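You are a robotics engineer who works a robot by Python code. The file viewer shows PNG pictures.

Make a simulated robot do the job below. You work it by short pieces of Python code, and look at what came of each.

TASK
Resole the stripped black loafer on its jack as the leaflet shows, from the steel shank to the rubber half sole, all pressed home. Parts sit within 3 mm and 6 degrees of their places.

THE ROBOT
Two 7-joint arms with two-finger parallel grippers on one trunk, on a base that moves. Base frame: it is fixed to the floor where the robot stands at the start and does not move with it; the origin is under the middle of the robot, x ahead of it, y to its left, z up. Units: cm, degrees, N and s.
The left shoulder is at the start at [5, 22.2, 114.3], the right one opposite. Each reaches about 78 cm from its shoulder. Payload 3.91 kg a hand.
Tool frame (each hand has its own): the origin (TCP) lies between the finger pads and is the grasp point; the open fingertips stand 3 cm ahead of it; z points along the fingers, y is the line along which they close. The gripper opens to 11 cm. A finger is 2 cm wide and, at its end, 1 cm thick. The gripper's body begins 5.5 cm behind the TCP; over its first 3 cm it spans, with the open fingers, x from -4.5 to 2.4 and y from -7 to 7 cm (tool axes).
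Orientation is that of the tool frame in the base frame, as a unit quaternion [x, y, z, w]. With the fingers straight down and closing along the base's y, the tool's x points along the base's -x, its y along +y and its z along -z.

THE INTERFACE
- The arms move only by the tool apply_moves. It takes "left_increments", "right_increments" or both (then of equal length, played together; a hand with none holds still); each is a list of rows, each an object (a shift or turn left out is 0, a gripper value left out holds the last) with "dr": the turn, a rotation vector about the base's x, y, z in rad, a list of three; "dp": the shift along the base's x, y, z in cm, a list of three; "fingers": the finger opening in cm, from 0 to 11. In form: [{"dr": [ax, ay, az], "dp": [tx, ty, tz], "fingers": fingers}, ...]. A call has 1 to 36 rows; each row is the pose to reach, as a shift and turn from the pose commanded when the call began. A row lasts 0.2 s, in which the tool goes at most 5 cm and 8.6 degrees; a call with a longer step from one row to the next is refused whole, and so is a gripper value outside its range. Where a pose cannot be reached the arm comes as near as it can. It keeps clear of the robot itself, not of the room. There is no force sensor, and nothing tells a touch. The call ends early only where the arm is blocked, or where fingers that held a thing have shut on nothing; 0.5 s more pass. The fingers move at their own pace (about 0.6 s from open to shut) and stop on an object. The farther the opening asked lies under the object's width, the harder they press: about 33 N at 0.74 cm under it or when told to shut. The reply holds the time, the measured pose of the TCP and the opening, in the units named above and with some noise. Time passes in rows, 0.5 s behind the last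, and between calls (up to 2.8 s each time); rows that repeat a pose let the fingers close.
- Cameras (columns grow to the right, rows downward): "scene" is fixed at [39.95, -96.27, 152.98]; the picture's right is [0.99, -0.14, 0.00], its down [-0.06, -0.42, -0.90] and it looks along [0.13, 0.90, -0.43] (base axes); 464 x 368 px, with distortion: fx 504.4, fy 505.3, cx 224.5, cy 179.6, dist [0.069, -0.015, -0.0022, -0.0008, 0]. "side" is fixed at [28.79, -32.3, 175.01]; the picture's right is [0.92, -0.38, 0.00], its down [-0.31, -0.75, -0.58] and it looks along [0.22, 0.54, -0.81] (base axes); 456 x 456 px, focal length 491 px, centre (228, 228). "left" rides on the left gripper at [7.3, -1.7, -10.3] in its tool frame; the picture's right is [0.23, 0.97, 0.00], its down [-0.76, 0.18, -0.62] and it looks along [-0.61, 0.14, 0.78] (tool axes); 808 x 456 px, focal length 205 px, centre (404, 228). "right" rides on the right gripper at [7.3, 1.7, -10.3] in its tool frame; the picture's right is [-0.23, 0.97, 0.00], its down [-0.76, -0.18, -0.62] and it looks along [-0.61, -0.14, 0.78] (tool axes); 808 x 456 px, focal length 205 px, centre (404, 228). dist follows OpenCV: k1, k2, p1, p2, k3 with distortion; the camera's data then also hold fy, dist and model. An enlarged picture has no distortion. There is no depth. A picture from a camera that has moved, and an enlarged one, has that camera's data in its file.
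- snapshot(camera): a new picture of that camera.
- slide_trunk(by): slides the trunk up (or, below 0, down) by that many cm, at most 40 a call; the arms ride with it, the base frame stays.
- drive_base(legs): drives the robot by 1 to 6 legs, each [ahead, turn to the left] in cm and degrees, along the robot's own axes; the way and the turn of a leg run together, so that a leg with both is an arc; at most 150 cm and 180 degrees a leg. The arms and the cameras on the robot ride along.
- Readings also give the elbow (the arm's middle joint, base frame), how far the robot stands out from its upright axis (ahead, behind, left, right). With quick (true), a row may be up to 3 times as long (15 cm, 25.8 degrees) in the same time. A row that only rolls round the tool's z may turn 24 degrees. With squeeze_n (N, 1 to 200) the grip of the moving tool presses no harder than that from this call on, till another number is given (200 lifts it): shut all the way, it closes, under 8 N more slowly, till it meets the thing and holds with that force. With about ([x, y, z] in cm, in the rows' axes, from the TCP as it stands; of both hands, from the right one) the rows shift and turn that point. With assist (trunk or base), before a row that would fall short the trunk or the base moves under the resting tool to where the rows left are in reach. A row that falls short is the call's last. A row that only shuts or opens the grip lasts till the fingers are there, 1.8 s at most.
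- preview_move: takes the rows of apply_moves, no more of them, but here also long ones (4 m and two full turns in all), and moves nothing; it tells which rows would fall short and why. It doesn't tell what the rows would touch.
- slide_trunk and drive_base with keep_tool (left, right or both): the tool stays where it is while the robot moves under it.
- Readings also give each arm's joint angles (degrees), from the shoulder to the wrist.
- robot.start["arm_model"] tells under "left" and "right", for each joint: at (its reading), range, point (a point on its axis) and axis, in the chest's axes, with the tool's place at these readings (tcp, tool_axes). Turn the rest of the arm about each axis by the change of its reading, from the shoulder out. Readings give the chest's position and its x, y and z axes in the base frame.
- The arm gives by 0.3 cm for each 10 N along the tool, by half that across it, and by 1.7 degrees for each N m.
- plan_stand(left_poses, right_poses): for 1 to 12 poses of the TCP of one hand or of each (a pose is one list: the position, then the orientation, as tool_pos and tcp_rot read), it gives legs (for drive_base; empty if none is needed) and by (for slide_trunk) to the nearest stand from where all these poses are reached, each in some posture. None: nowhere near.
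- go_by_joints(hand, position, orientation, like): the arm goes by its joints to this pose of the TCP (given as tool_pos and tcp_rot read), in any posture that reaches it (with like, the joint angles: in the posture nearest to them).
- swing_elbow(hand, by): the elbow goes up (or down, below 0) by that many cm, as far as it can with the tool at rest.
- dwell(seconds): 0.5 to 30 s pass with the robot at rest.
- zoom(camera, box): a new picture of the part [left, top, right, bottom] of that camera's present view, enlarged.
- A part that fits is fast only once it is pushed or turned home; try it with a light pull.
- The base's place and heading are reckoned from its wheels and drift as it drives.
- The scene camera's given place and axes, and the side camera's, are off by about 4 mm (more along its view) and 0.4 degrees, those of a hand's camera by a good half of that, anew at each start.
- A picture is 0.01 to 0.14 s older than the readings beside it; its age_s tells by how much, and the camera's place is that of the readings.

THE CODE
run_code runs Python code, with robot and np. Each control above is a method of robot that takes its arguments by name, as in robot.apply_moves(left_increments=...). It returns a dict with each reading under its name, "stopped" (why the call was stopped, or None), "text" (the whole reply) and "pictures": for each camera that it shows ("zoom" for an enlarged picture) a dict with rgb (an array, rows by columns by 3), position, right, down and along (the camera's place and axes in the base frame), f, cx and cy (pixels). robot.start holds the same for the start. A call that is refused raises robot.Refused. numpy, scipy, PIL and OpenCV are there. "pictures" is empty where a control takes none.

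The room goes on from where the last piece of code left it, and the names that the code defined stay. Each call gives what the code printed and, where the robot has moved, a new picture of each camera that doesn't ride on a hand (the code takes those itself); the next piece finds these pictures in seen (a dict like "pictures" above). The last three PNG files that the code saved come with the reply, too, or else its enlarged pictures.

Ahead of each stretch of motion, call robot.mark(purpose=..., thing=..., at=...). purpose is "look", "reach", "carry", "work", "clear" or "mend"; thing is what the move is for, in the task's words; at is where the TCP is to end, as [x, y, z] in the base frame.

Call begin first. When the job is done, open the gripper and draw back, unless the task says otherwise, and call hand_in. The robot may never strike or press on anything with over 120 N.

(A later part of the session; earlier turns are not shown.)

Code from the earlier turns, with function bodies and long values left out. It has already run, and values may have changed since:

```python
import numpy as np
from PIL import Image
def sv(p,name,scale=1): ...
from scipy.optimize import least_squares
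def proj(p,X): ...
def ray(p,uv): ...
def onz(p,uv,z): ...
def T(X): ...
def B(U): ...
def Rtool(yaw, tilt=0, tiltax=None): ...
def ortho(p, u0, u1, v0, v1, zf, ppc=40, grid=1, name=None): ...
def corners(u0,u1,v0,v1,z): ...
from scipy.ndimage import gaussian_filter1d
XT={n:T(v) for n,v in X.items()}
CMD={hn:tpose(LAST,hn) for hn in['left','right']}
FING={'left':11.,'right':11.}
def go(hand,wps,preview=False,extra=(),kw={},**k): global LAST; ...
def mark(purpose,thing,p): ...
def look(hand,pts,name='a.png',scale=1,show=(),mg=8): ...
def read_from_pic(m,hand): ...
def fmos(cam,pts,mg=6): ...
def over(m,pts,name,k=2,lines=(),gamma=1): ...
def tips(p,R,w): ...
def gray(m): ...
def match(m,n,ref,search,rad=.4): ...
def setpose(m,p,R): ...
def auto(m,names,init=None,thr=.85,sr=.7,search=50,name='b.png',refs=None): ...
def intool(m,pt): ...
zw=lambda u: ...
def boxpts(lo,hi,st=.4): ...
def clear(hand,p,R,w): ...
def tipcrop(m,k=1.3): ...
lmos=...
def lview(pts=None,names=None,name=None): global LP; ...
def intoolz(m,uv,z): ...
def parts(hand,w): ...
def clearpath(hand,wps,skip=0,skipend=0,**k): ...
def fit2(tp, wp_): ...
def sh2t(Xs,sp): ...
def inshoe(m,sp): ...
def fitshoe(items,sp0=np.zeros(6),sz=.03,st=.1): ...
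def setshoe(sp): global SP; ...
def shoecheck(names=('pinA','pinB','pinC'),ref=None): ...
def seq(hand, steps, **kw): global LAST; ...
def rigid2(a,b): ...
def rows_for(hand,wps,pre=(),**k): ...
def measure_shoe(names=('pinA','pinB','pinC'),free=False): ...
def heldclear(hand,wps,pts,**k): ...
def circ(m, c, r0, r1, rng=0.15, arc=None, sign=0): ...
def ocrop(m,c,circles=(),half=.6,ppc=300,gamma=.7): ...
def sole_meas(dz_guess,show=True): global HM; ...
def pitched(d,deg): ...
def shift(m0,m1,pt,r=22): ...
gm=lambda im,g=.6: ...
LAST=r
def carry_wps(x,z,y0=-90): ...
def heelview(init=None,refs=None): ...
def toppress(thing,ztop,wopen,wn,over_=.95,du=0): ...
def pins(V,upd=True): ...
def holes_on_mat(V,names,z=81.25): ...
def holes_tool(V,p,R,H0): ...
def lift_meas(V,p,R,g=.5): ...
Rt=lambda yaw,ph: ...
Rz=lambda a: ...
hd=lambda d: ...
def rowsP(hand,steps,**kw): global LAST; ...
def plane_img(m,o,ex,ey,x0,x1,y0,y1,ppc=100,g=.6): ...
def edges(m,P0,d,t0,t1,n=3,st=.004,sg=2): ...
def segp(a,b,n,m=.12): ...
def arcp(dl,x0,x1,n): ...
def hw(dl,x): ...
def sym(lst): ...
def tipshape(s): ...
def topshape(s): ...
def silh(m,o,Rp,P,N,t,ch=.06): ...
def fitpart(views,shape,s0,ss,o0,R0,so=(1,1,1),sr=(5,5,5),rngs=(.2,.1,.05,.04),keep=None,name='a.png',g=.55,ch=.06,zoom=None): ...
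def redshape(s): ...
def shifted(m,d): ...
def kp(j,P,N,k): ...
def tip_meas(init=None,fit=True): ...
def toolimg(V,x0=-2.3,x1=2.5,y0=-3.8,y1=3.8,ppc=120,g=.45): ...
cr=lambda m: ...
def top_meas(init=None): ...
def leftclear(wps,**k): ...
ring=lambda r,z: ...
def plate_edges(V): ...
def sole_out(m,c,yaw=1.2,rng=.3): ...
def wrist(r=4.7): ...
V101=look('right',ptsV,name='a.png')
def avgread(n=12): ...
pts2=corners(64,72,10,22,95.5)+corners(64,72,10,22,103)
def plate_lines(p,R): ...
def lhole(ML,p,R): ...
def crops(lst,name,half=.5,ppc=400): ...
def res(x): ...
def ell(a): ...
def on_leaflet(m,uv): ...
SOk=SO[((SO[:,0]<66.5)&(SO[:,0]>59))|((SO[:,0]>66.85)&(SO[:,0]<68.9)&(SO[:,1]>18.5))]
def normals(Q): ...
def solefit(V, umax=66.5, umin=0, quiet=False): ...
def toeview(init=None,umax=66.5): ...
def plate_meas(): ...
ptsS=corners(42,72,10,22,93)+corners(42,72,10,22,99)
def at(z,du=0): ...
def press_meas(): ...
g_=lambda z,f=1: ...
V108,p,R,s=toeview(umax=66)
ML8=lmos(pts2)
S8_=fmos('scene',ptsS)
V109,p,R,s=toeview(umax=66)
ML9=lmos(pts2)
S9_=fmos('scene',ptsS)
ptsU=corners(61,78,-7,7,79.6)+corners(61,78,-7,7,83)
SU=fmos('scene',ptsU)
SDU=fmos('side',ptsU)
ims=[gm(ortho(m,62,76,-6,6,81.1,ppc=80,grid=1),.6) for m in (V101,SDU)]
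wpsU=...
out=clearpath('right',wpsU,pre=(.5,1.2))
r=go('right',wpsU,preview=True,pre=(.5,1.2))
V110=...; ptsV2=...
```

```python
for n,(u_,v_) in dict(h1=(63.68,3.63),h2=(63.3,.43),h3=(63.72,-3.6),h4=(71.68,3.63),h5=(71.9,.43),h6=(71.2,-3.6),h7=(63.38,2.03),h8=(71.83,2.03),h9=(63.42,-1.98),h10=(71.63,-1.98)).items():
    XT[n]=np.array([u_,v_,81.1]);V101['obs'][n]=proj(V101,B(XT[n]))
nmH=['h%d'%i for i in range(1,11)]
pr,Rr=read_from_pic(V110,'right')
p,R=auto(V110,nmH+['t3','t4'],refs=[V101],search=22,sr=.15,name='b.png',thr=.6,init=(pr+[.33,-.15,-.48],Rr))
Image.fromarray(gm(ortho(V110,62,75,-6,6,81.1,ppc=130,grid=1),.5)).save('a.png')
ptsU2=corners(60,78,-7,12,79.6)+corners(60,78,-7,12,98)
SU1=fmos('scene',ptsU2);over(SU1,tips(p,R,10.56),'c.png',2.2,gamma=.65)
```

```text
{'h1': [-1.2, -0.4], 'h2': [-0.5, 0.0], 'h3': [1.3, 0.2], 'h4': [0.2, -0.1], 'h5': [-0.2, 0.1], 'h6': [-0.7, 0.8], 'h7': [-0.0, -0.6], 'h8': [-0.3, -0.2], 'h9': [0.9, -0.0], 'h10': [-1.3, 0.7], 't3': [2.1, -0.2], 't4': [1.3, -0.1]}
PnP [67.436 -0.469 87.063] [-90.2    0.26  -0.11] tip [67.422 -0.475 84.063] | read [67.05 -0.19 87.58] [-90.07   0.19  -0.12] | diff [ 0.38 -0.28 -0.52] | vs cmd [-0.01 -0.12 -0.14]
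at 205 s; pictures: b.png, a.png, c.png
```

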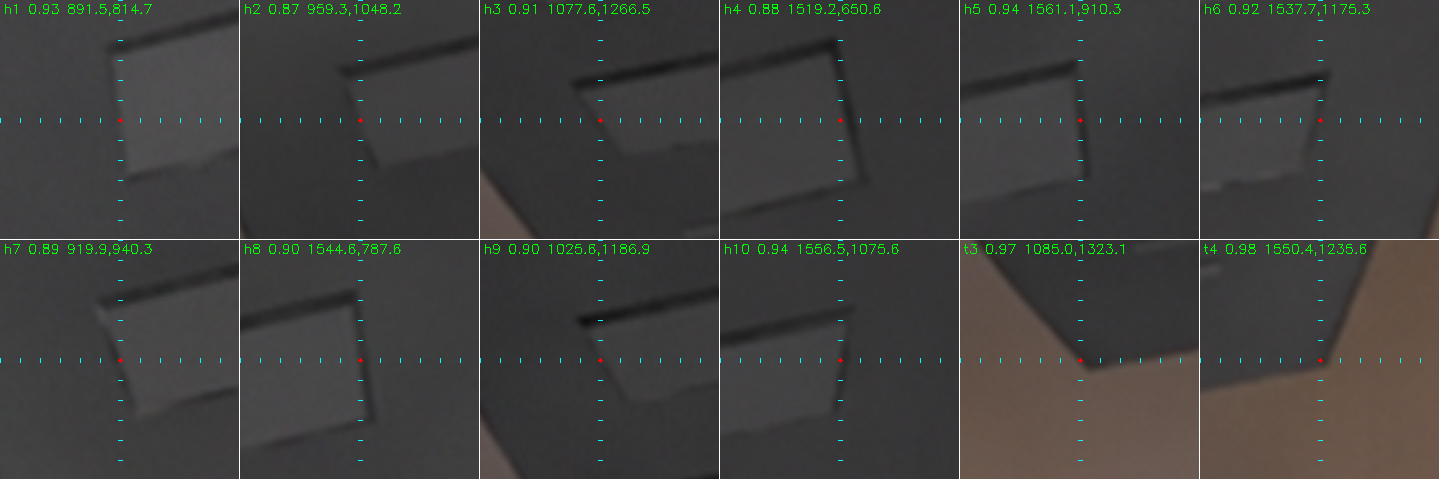

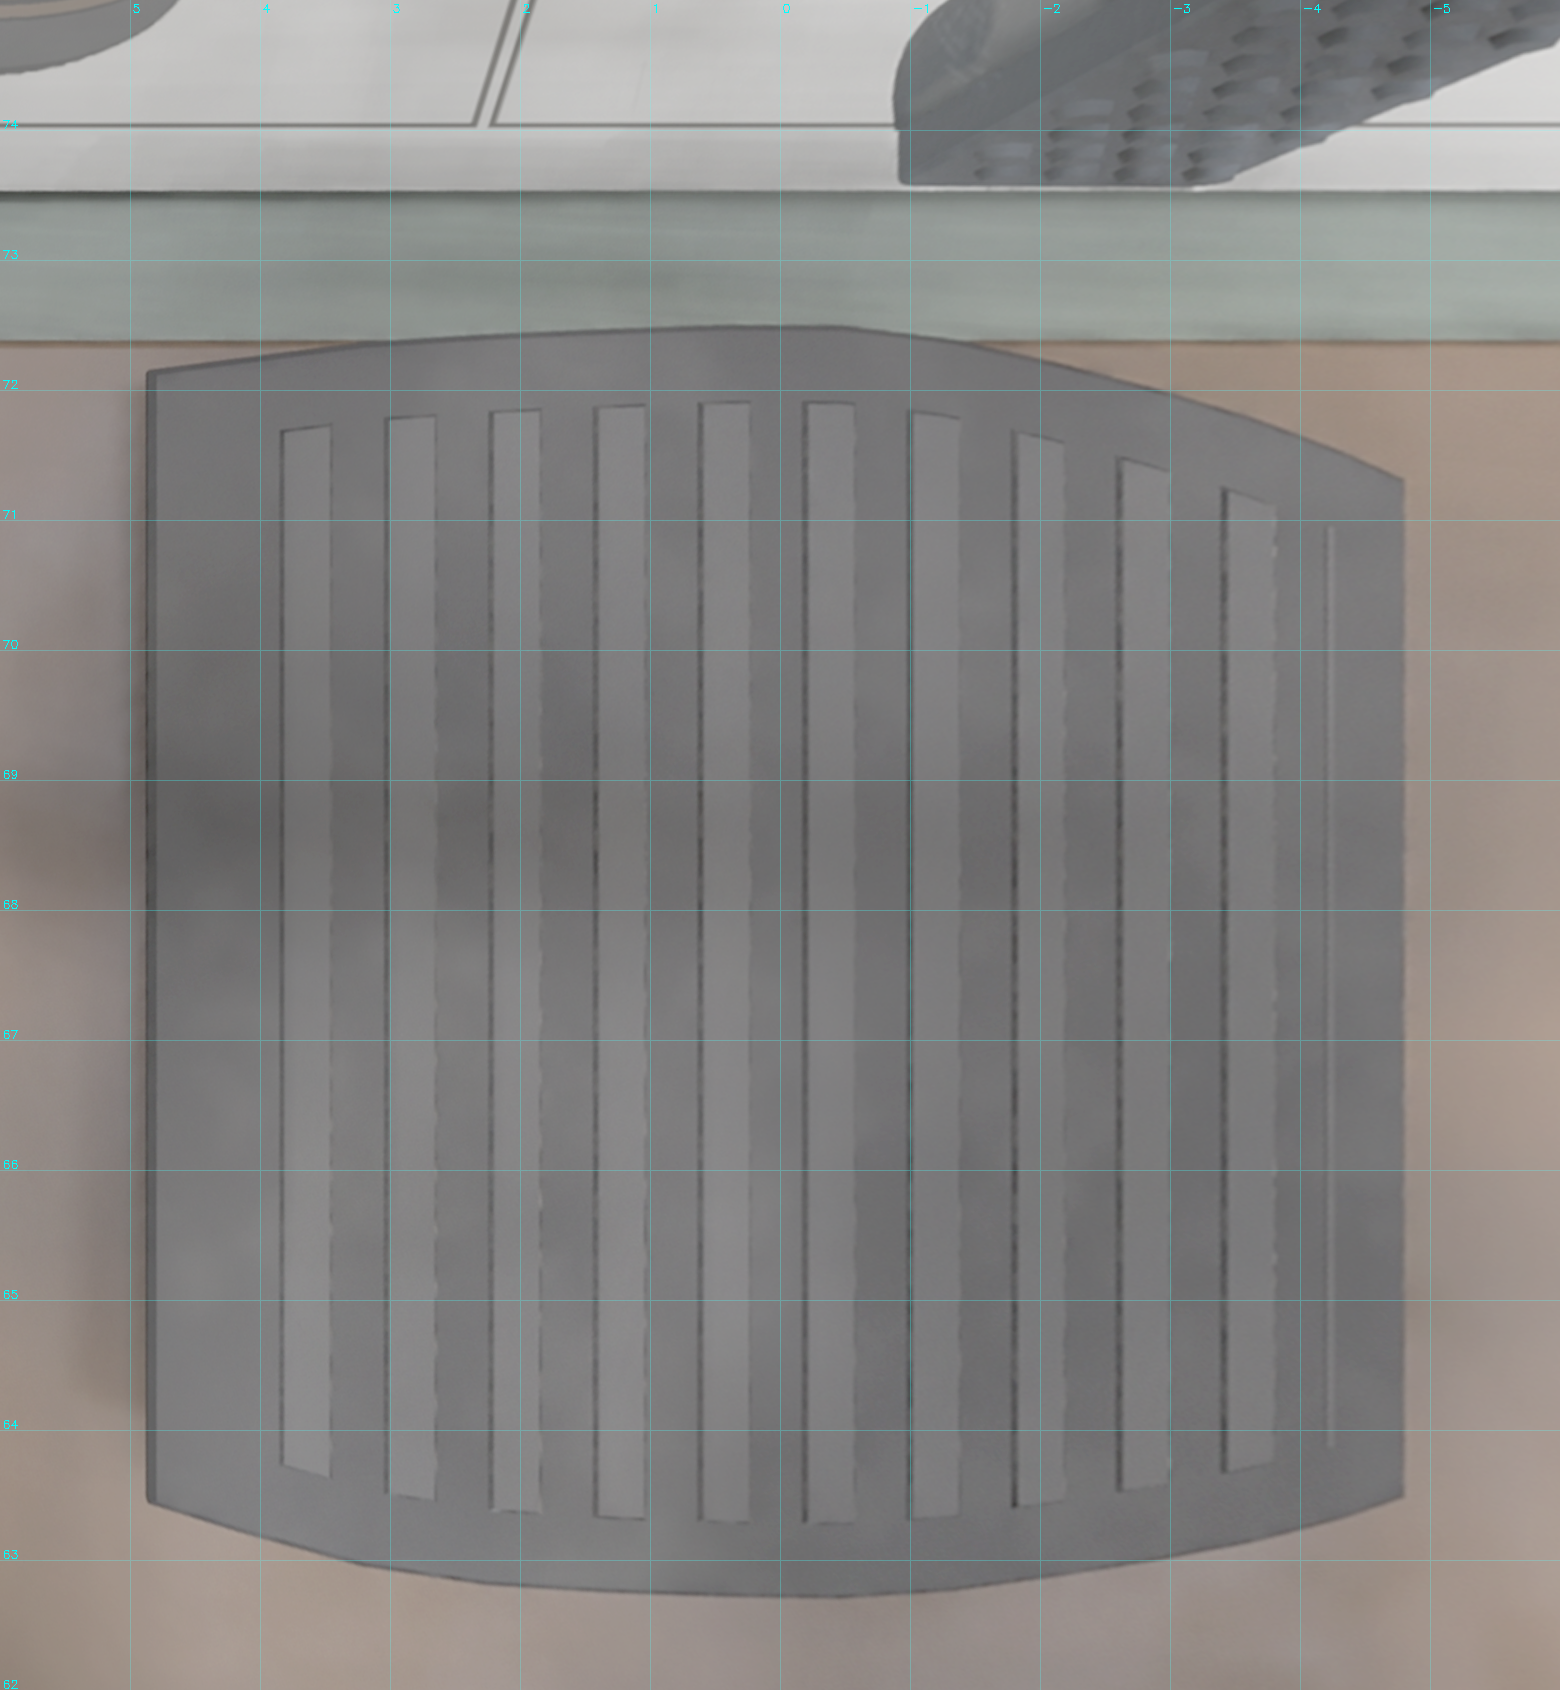

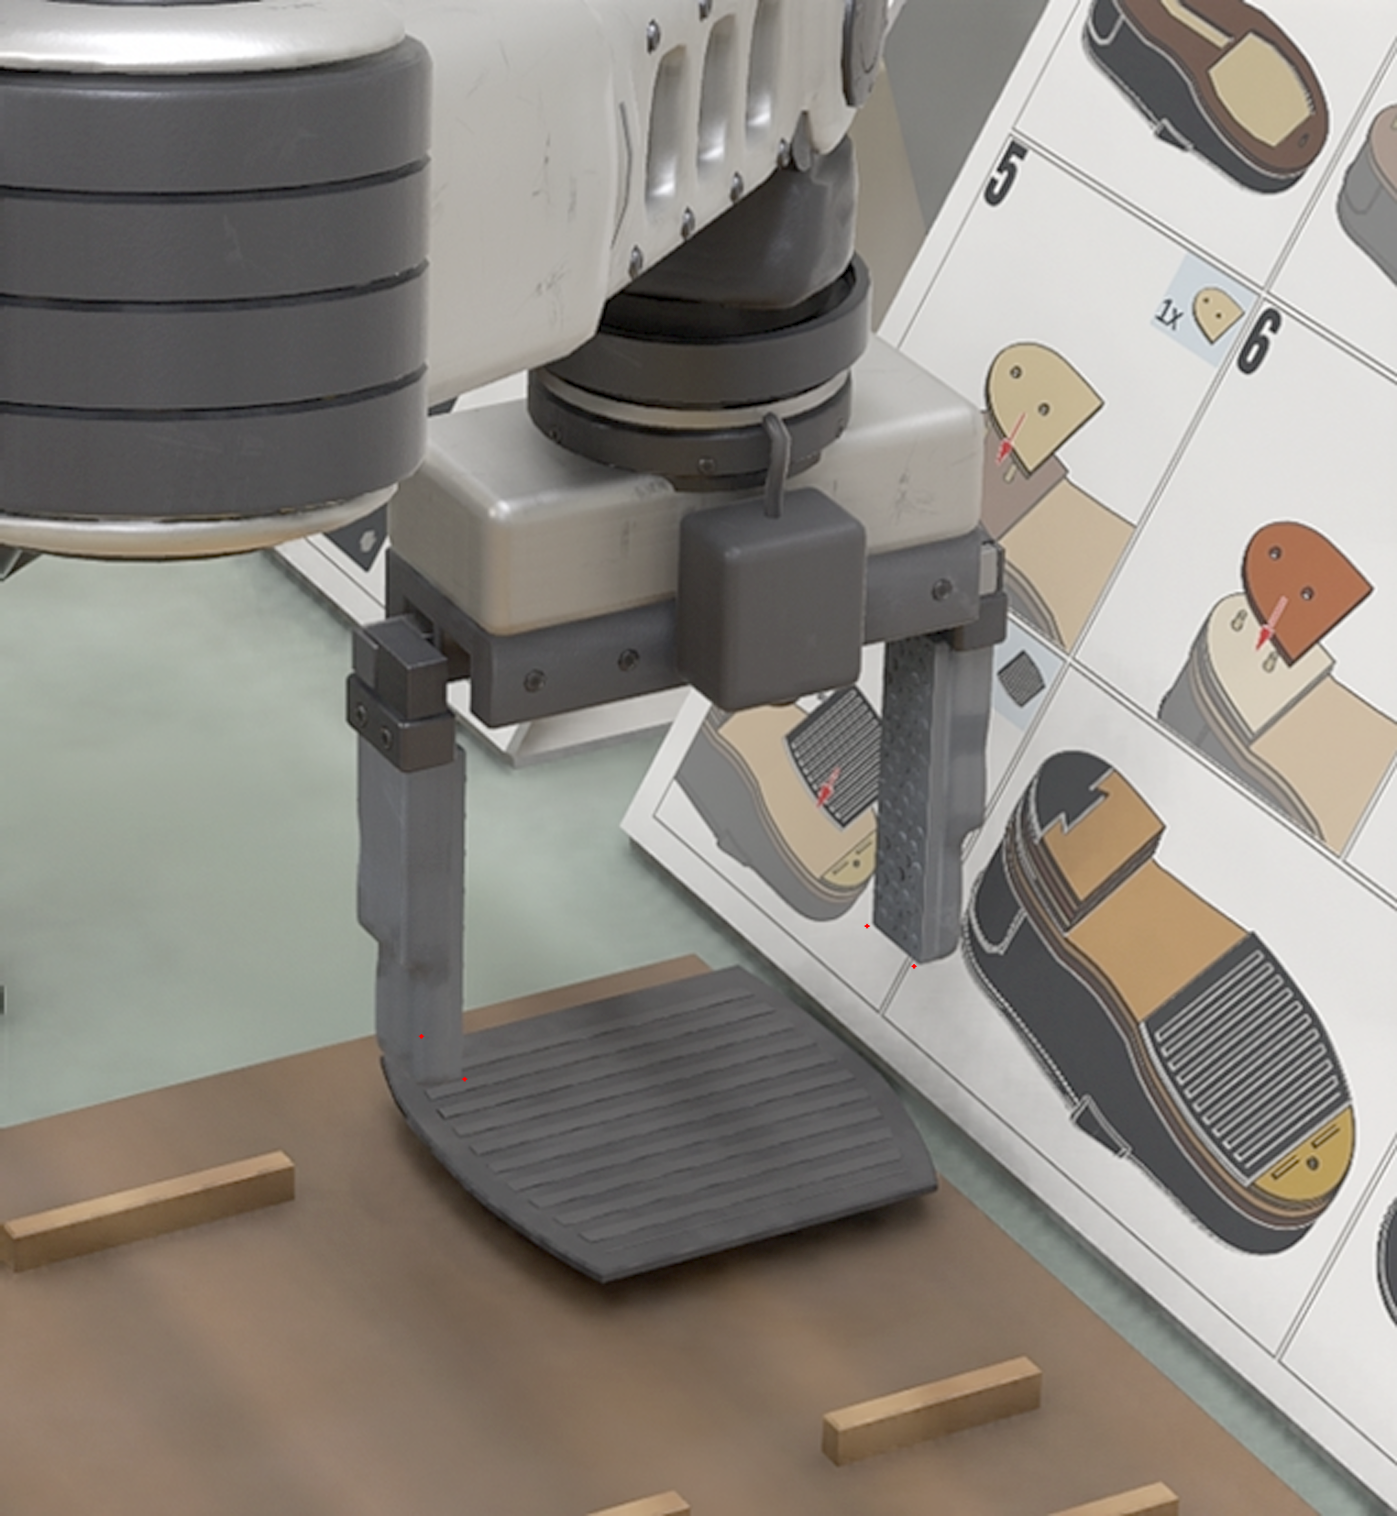

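```python
CMD['right']=(p,R)
k_=1990/2470
for n,(uv,z) in dict(k1=((556,775),80.8),k2=((247,847),80.8),k3=((1244,167),79.85),k4=((100,985),80.8)).items():
    uv=np.array(uv)/k_;XT[n]=T(onz(V110,uv,z));V110['obs'][n]=uv
def on_leaflet(m,uv):
    C=T(m['C']);d=T(ray(m,uv));nrm=np.array([.866,0,-.5]);return C+d*((np.array([73.8,0,80.05])-C)@nrm/(d@nrm))
for n,uv in dict(k5=(1390,582),k6=(1530,323),k7=(1565,215)).items():
    uv=np.array(uv)/k_;XT[n]=on_leaflet(V110,uv);V110['obs'][n]=uv
for n in nmH+['t3','t4']: V110['obs'][n]=proj(V110,B(XT[n]))
nmK=['k%d'%i for i in range(1,8)]
go('right',[(np.array([67.56,-.3,83.97]),Rtool(-90),None)],v=1.6)
V111=look('right',ptsV2,name=None)
p,R=auto(V111,nmH+nmK,refs=[V110],search=22,sr=.2,name=None,thr=.8)
sv(dict(rgb=gm(V111['rgb'],.6)),'a.png',1990/max(V111['rgb'].shape))
SU2=fmos('scene',ptsU);over(SU2,tips(p,R,10.5),'c.png',3.4,gamma=.6)
mlc=lmos(corners(60,76,2,16,92)+corners(60,76,2,16,100));sv(dict(rgb=gm(mlc['rgb'],.7)),'b.png',1.8)
```

```text
t 205.6 read [67.31 -0.18 84.49] [-89.95  -0.29  -0.21] cmd [67.56 -0.3  83.97] [-90.   0.  -0.] w 10.56 q [  84.   18. -103.   63.  -89.   75.  -44.] elbow [ 46. -19. 111.] chest 114.43  
(1901, 2997, 3)
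{'h1': [-0.1, 0.2], 'h2': [0.3, 0.1], 'h3': [0.6, -0.1], 'h4': [-0.1, -0.0], 'h5': [-0.4, -0.2], 'h6': [-0.6, -0.2], 'h7': [0.5, -0.0], 'h8': [-0.3, -0.1], 'h9': [0.4, 0.0], 'h10': [-0.0, -0.0], 'k1': [-0.1, -0.2], 'k2': [-0.2, -0.0], 'k3': [-0.4, -0.3], 'k4': [-0.0, 0.1], 'k5': [-0.3, 0.9], 'k6': [0.2, 0.2], 'k7': [0.7, -0.4]}
PnP [67.576 -0.314 84.033] [-90.11  -0.19  -0.2 ] tip [67.586 -0.325 81.033] | read [67.21 -0.1  84.51] [-89.8   -0.11  -0.29] | diff [ 0.37 -0.21 -0.48] | vs cmd [ 0.02 -0.01  0.06]
at 206 s; pictures: scene, side, a.png, c.png
```

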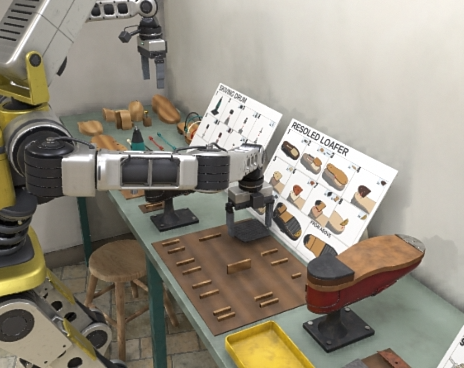

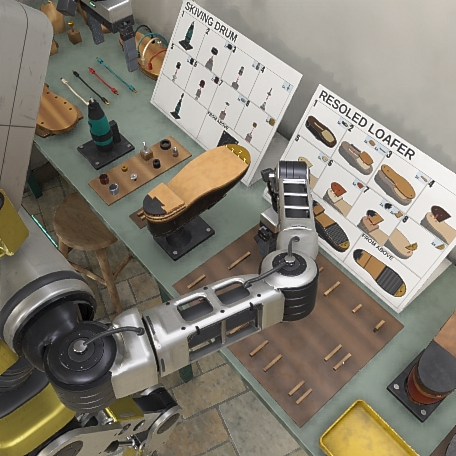

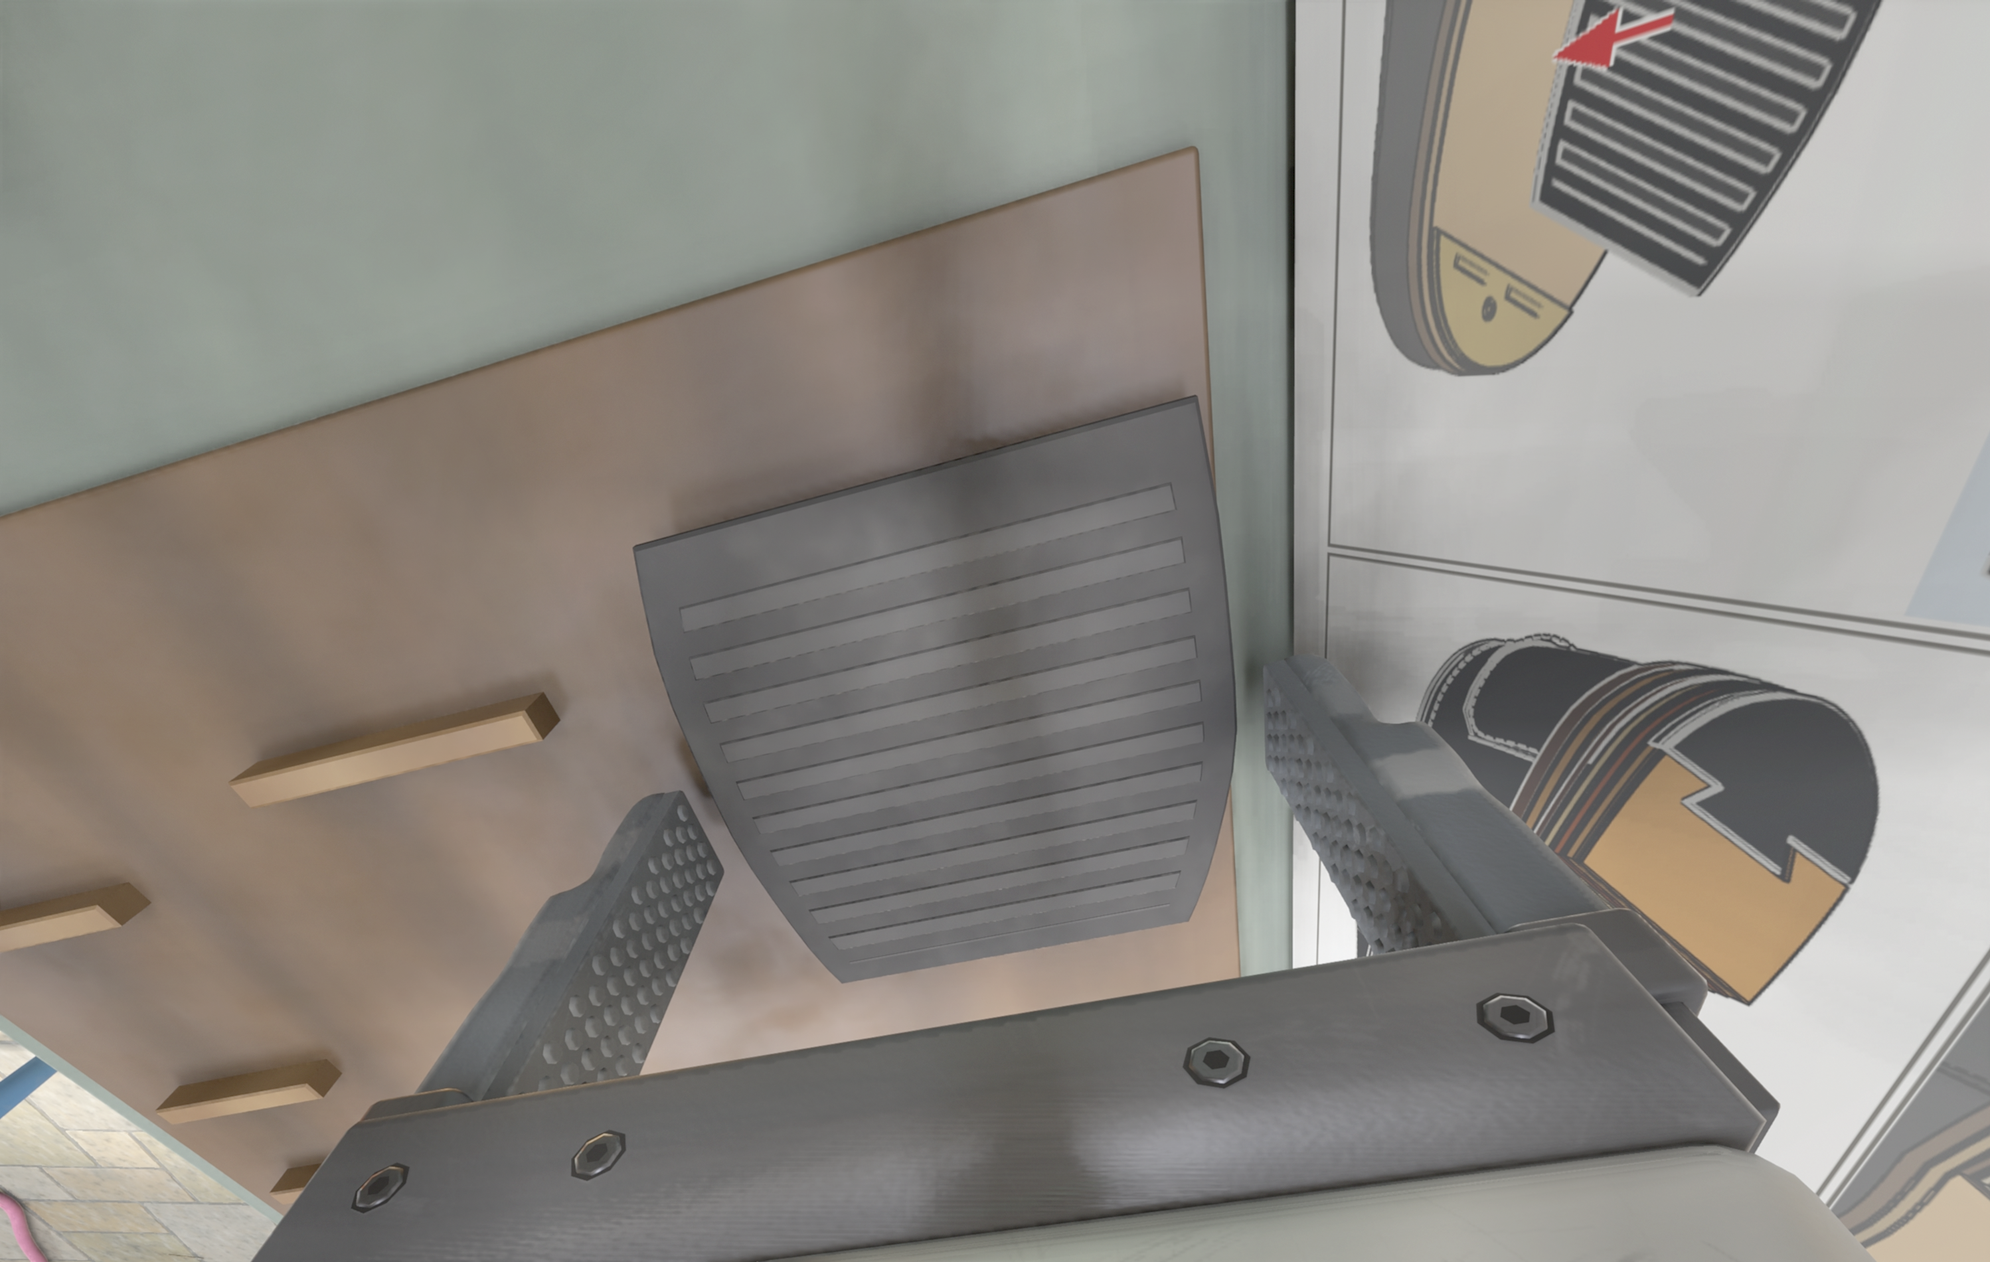

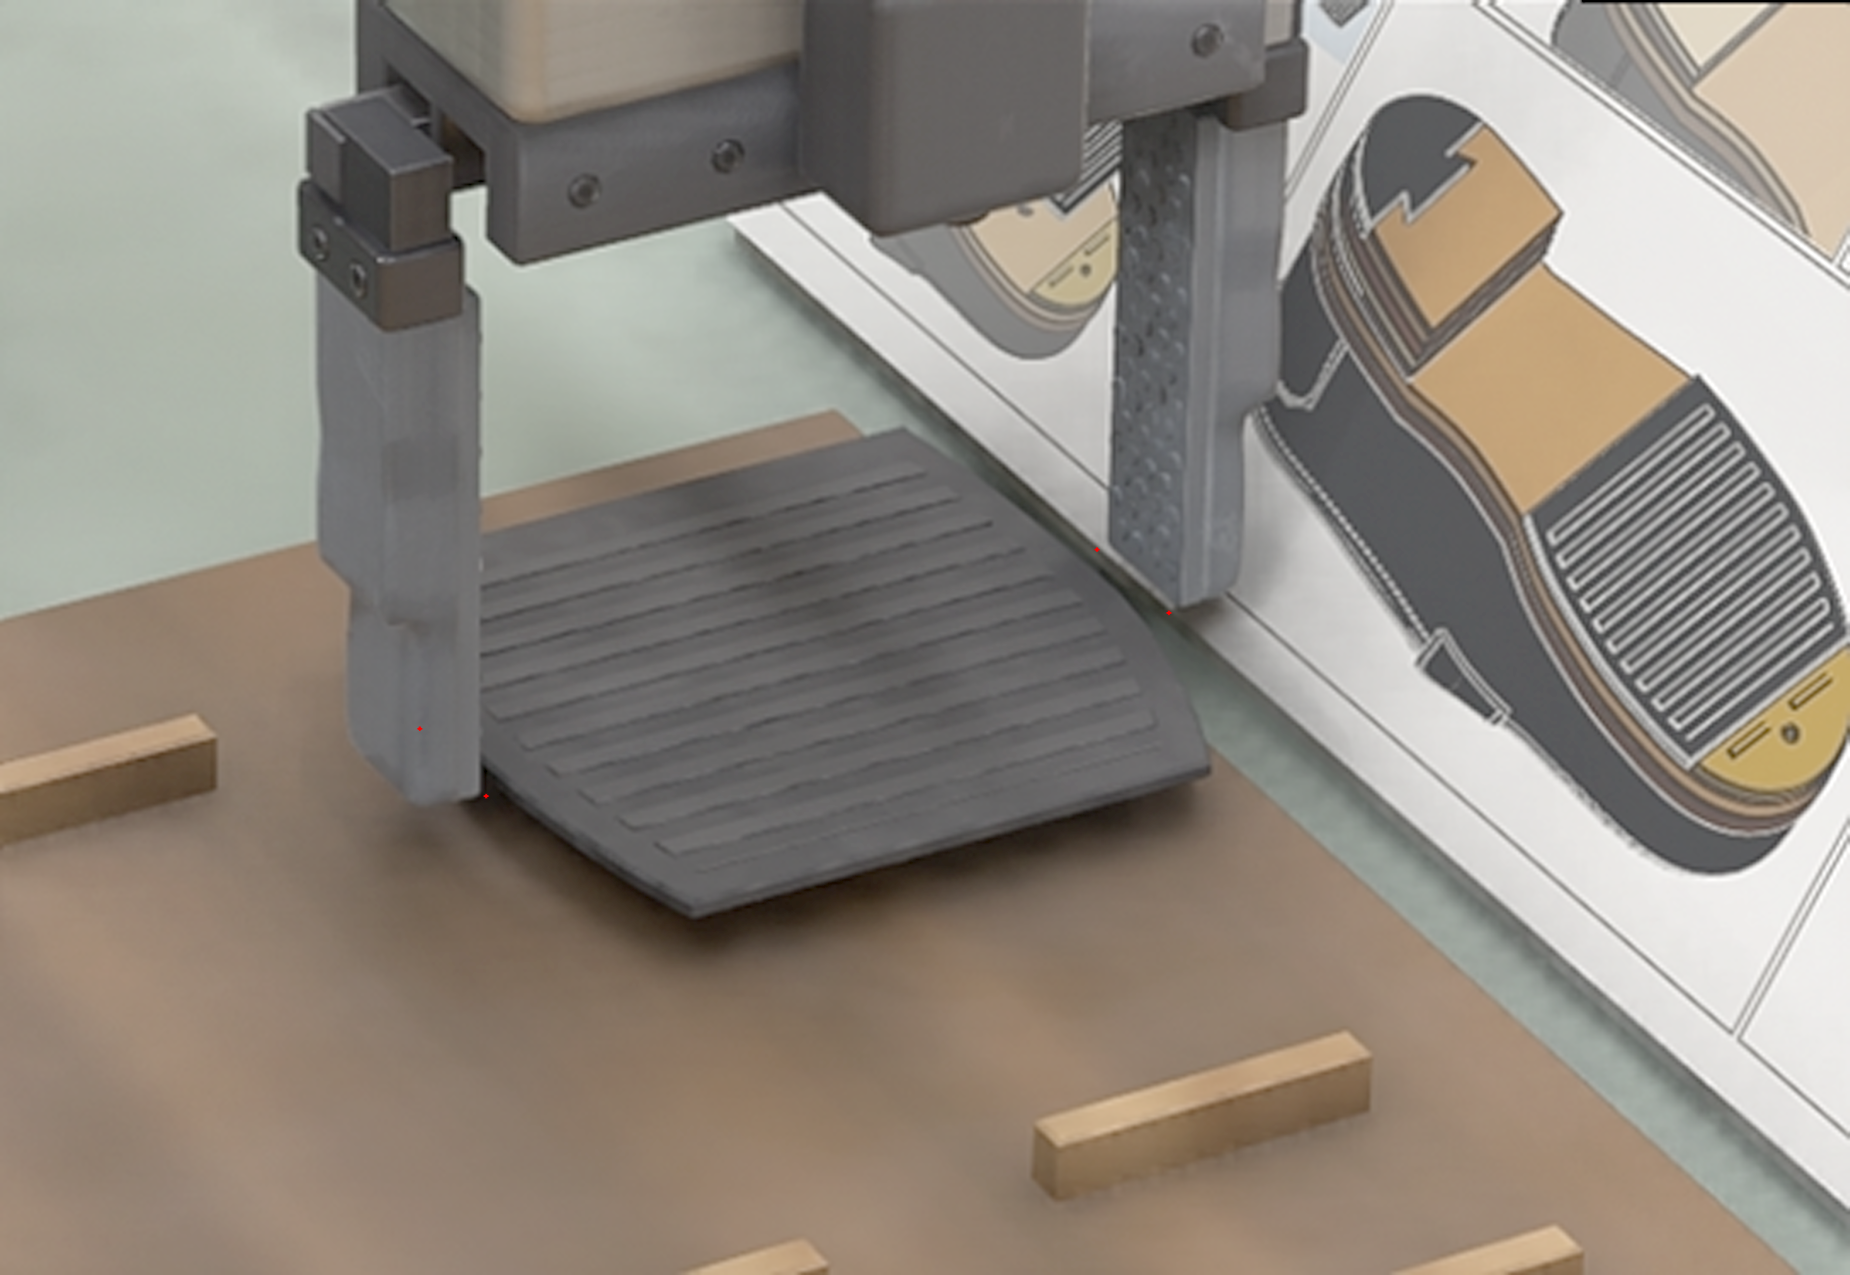

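```python
CMD['right']=(p,R)
c=p+np.array([.01,0,-.28])
seq('right',[(c,10.2),(c,0)],squeeze_n=10)
V112=look('right',ptsV2,name=None)
p,R=auto(V112,nmK,refs=[V111],search=22,sr=.2,name=None,thr=.8)
pH,RH=auto(V112,nmH,refs=[V111],search=12,sr=.2,name=None,thr=.7,init=(p,R))
setpose(V112,p,R)
sv(dict(rgb=gm(V112['rgb'],.6)),'a.png',1990/max(V112['rgb'].shape))
SU2=fmos('scene',ptsU);over(SU2,tips(p,R,LAST['right_width']),'c.png',3.4,gamma=.6)
```

```text
t 206.6 read [67.28 -0.31 84.2 ] [-89.95  -0.28   0.2 ] cmd [67.59 -0.31 83.75] [-90.11  -0.19  -0.2 ] w 9.7 q [  84.   18. -103.   64.  -89.   74.  -44.] elbow [ 47. -19. 111.] chest 114.43  
(1915, 3082, 3)
{'k1': [0.2, -0.2], 'k2': [0.1, -0.0], 'k3': [-0.1, 0.8], 'k4': [-0.3, 0.1], 'k5': [-0.0, 0.2], 'k6': [0.0, -0.2], 'k7': [0.0, -0.6]}
PnP [67.552 -0.344 83.679] [-90.08  -0.41   0.19] tip [67.573 -0.334 80.679] | read [67.22 -0.15 84.29] [-89.91  -0.38   0.08] | diff [ 0.33 -0.19 -0.61] | vs cmd [-0.03 -0.03 -0.07]
{'h1': [0.1, -0.2], 'h2': [0.2, -0.0], 'h3': [-0.1, 0.4], 'h4': [0.4, -0.1], 'h5': [-0.1, -0.1], 'h6': [-0.4, -0.2], 'h7': [0.1, 0.1], 'h8': [0.1, -0.2], 'h9': [-0.1, 0.4], 'h10': [-0.4, -0.1]}
PnP [67.559 -0.333 83.658] [-90.08  -0.56   0.22] tip [67.588 -0.321 80.658] | read [67.22 -0.15 84.29] [-89.91  -0.38   0.08] | diff [ 0.34 -0.18 -0.63] | vs cmd [-0.03 -0.02 -0.09]
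at 207 s; pictures: scene, side, a.png, c.png
```

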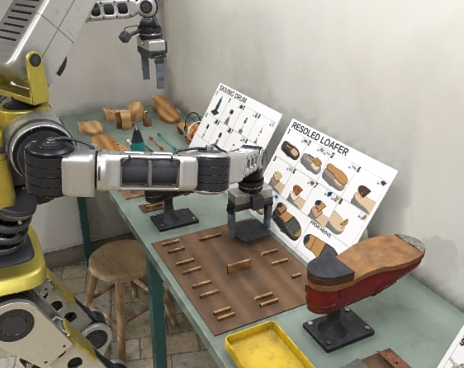

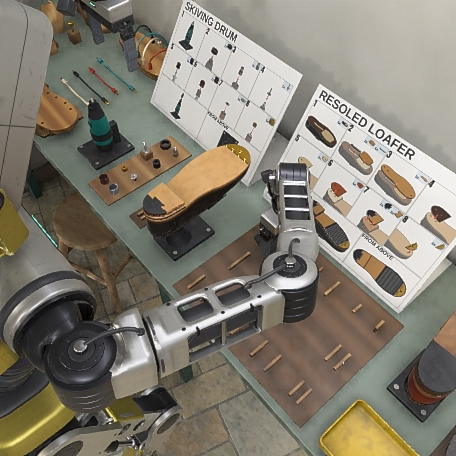

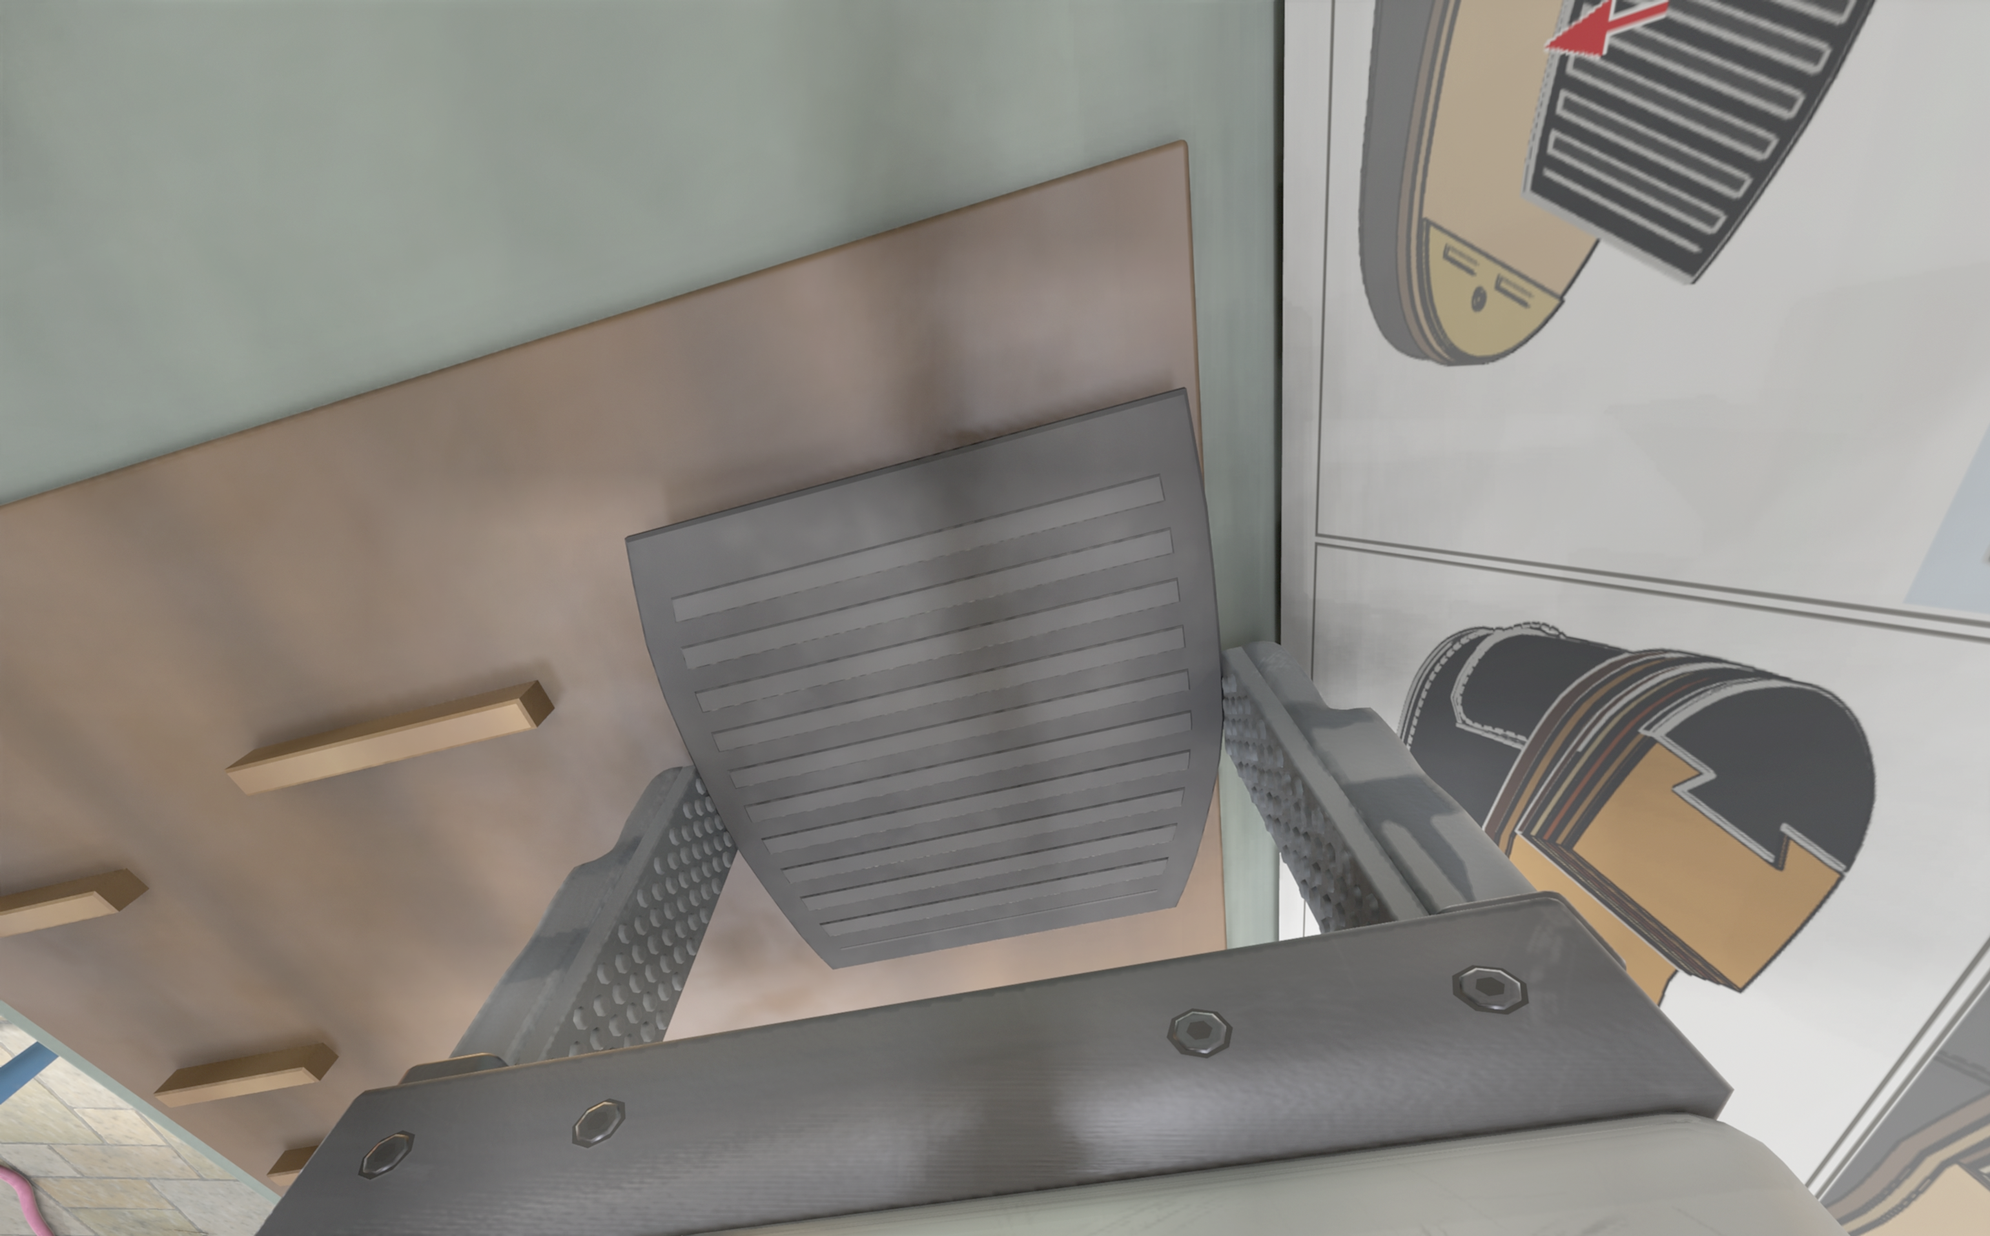

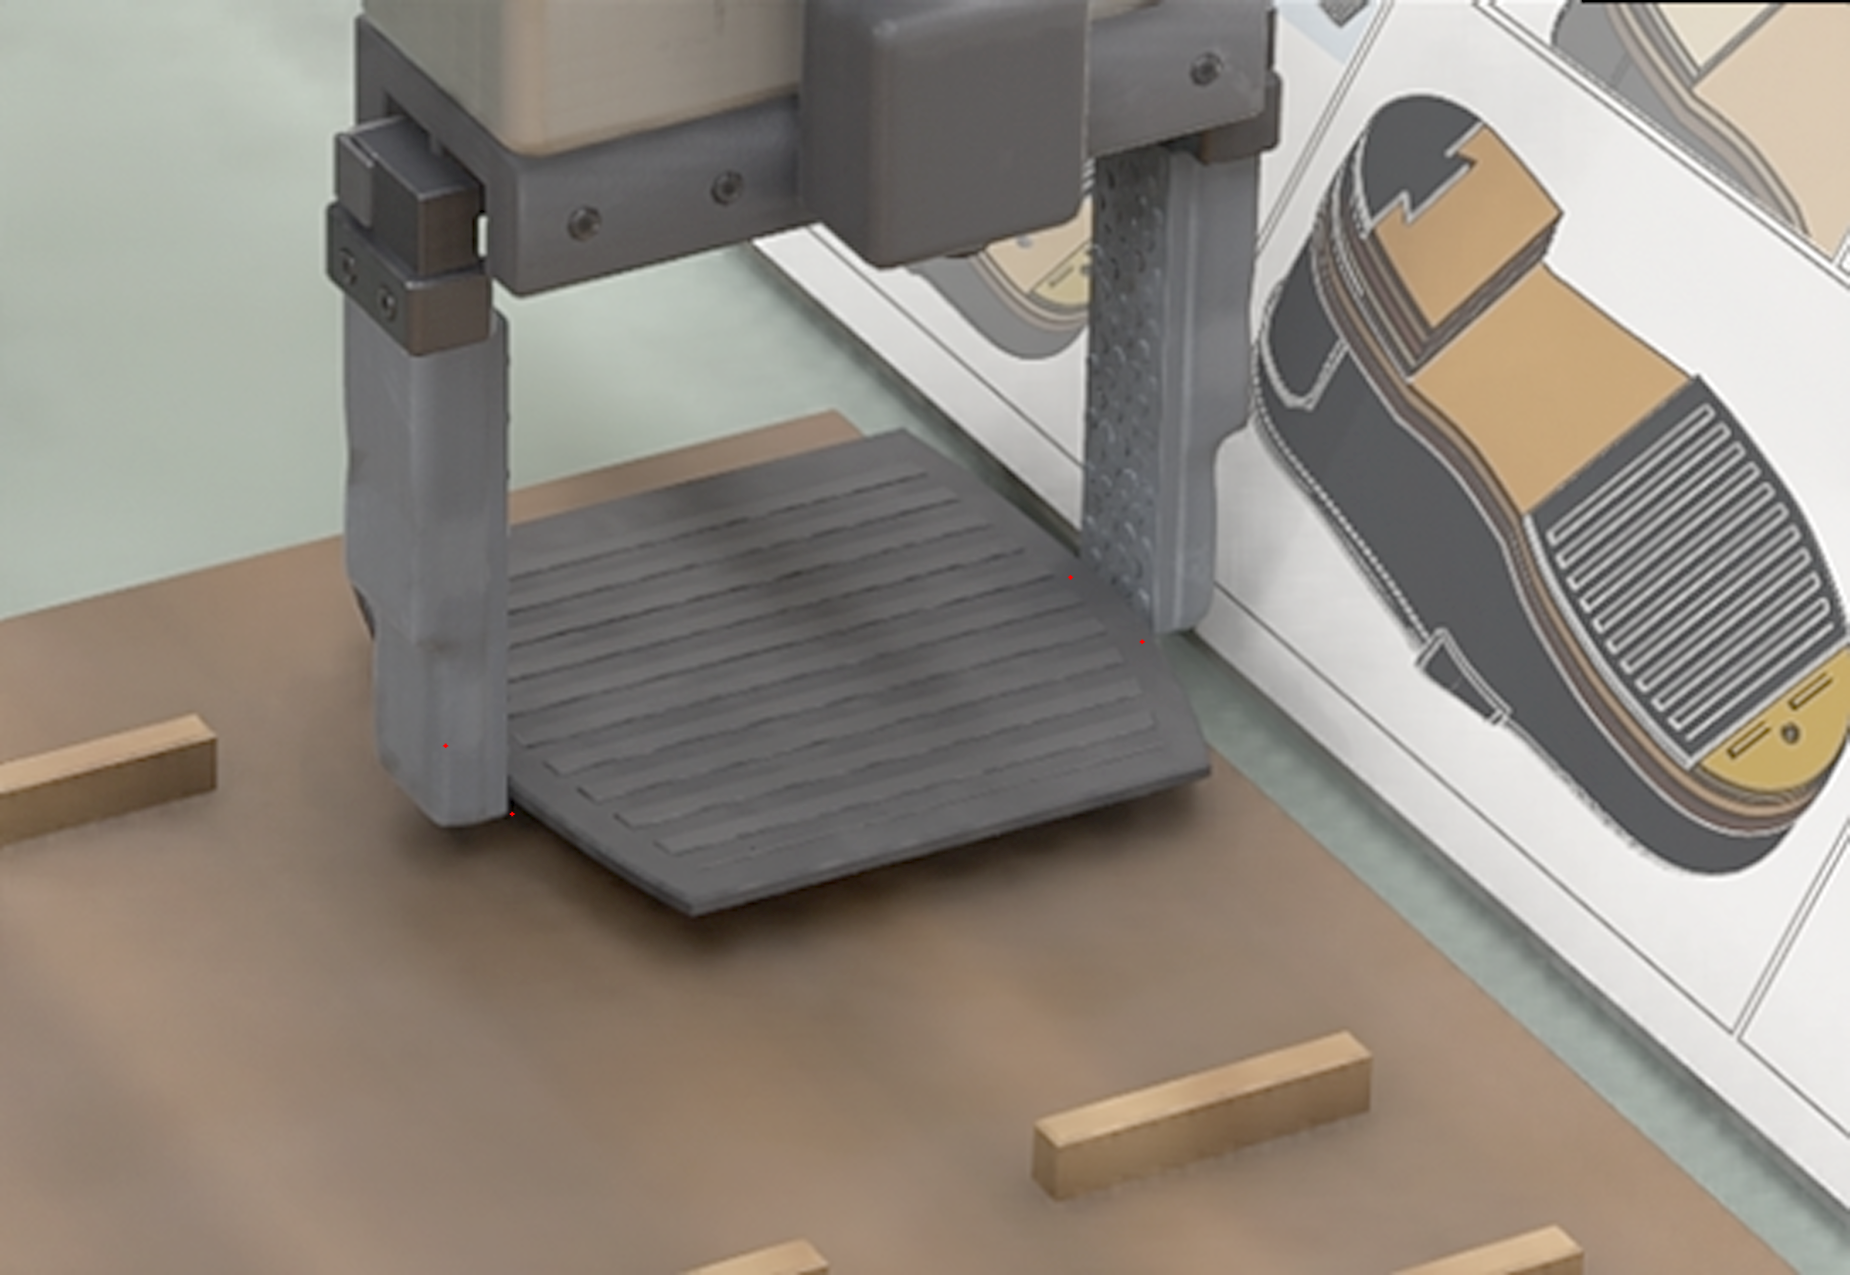

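```python
CMD['right']=(p,R)
# part frame from V110: origin on top face
zt=81.07;oH=np.array([67.6,0,zt])
us=np.linspace(64,71,12)
fr=np.array([edges(V110,np.array([u_,0,zt]),np.array([0,-1.,0]),4.6,5.0,1,sg=3)[0][0] for u_ in us])
rr=np.array([edges(V110,np.array([u_,0,zt]),np.array([0,1.,0]),4.7,5.0,1,sg=3)[0][0] for u_ in us])
print(fr,rr,[edges(V110,np.array([u_,0,zt]),np.array([0,1.,0]),4.6,5.0,3,sg=2) for u_ in(65,70)])
yawH=-90-np.degrees(np.polyfit(us,fr,1)[0]);print('yaw',yawH);RHp=Rz(yawH)
xs=np.arange(-4.6,4.61,.2);HL=[];HR=[]
for x in xs:
    HL.append([x,edges(V110,oH+RHp@[x,0,0],RHp[:,1],np.interp(x,[-4.8,-3,-.4,.5,2,4.8],[4.55,4.8,4.9,4.9,4.62,3.72])-.1,np.interp(x,[-4.8,-3,-.4,.5,2,4.8],[4.55,4.8,4.9,4.9,4.62,3.72])+.15,1,sg=3)[0][0]])
    HR.append([x,-edges(V110,oH+RHp@[x,0,0],-RHp[:,1],3.9,5.1,1,sg=3)[0][0]])
HL=np.array(HL);HR=np.array(HR);print(HL[:,1].round(2),HR[:,1].round(2))
# sole outline from the latest toe view
Vs=V101
uu=np.arange(58.1,67.2,.15)
def side_curve(sg_):
    o_=[]
    for u_ in uu:
        g0_=np.interp(u_,*(lambda Q:(Q[np.argsort(Q[:,0]),0],Q[np.argsort(Q[:,0]),1]))(SOk[(SOk[:,1]-16)*sg_>0]))
        o_.append(g0_+sg_*edges(Vs,np.array([u_,g0_,96.57]),np.array([0,sg_,0.]),-.3,.1,1,sg=3)[0][0])
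    return np.array(o_)
SL,SR=side_curve(1),side_curve(-1)
def resid(x):
    o_=[]
    for H,S,sg_ in((HL,SL,1),(HR,SR,-1)):
        Q=H@Rz(x[2])[:2,:2].T+x[:2];k=(H[:,0]>-4.2)&(H[:,0]<3.8);sl=np.interp(Q[k,0],uu,gaussian_filter1d(np.gradient(S,uu),3))
        o_.append(sg_*(np.interp(Q[k,0],uu,S)-Q[k,1])/np.sqrt(1+sl**2)-x[3])
    return np.concatenate(o_)/.01
r_=least_squares(resid,[62.5,16.1,0,.05],loss='cauchy');xH=r_.x;print(xH,np.median(abs(r_.fun))*.01)
print('plate chord top edge',[edges(V108,np.array([0,v_,96.85]),np.array([1.,0,0]),67.2,67.6,3) for v_ in(13,16,19)],'half sole front',xH[0]+fr.mean())
```

```text
[4.828 4.828 4.824 4.824 4.816 4.82  4.816 4.828 4.828 4.824 4.828 4.828] [4.876 4.88  4.88  4.792 4.88  4.88  4.88  4.876 4.88  4.88  4.88  4.88 ] [[(4.792, 0.39), (4.852, 0.23), (4.88, 0.48)], [(4.792, 0.24), (4.856, 0.25), (4.88, 0.36)]]
yaw -90.01637022271802
[4.59 4.62 4.64 4.67 4.79 4.79 4.79 4.79 4.79 4.8  4.81 4.82 4.84 4.84 4.85 4.86 4.87 4.88 4.88 4.9  4.9  4.91 4.9  4.9  4.9  4.91 4.89 4.87 4.84 4.82 4.79 4.79 4.78 4.65 4.6  4.56 4.5  4.45 4.39
 4.33 4.27 4.21 4.14 4.07 3.99 3.91 3.82] [-4.26 -4.32 -4.38 -4.44 -4.5  -4.56 -4.61 -4.66 -4.7  -4.72 -4.76 -4.78 -4.81 -4.82 -4.84 -4.85 -4.86 -4.87 -4.88 -4.88 -4.89 -4.9  -4.9  -4.91 -4.91 -4.91 -4.9  -4.89 -4.88 -4.86 -4.84 -4.82 -4.79
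 -4.76 -4.74 -4.7  -4.67 -4.64 -4.6  -4.56 -4.53 -4.49 -4.44 -4.39 -4.34 -4.28 -4.21]
[62.4571243  16.0974044  -0.09318687  0.04936069] 0.0021577411789641156
plate chord top edge [[(67.324, 0.23), (67.404, 0.29), (67.5, 0.26)], [(67.308, 0.23), (67.396, 0.19), (67.488, 0.5)], [(67.292, 0.23), (67.388, 0.21), (67.476, 0.36)]] half sole front 67.28145763225807
at 207 s; pictures: none, as the robot has not moved
```

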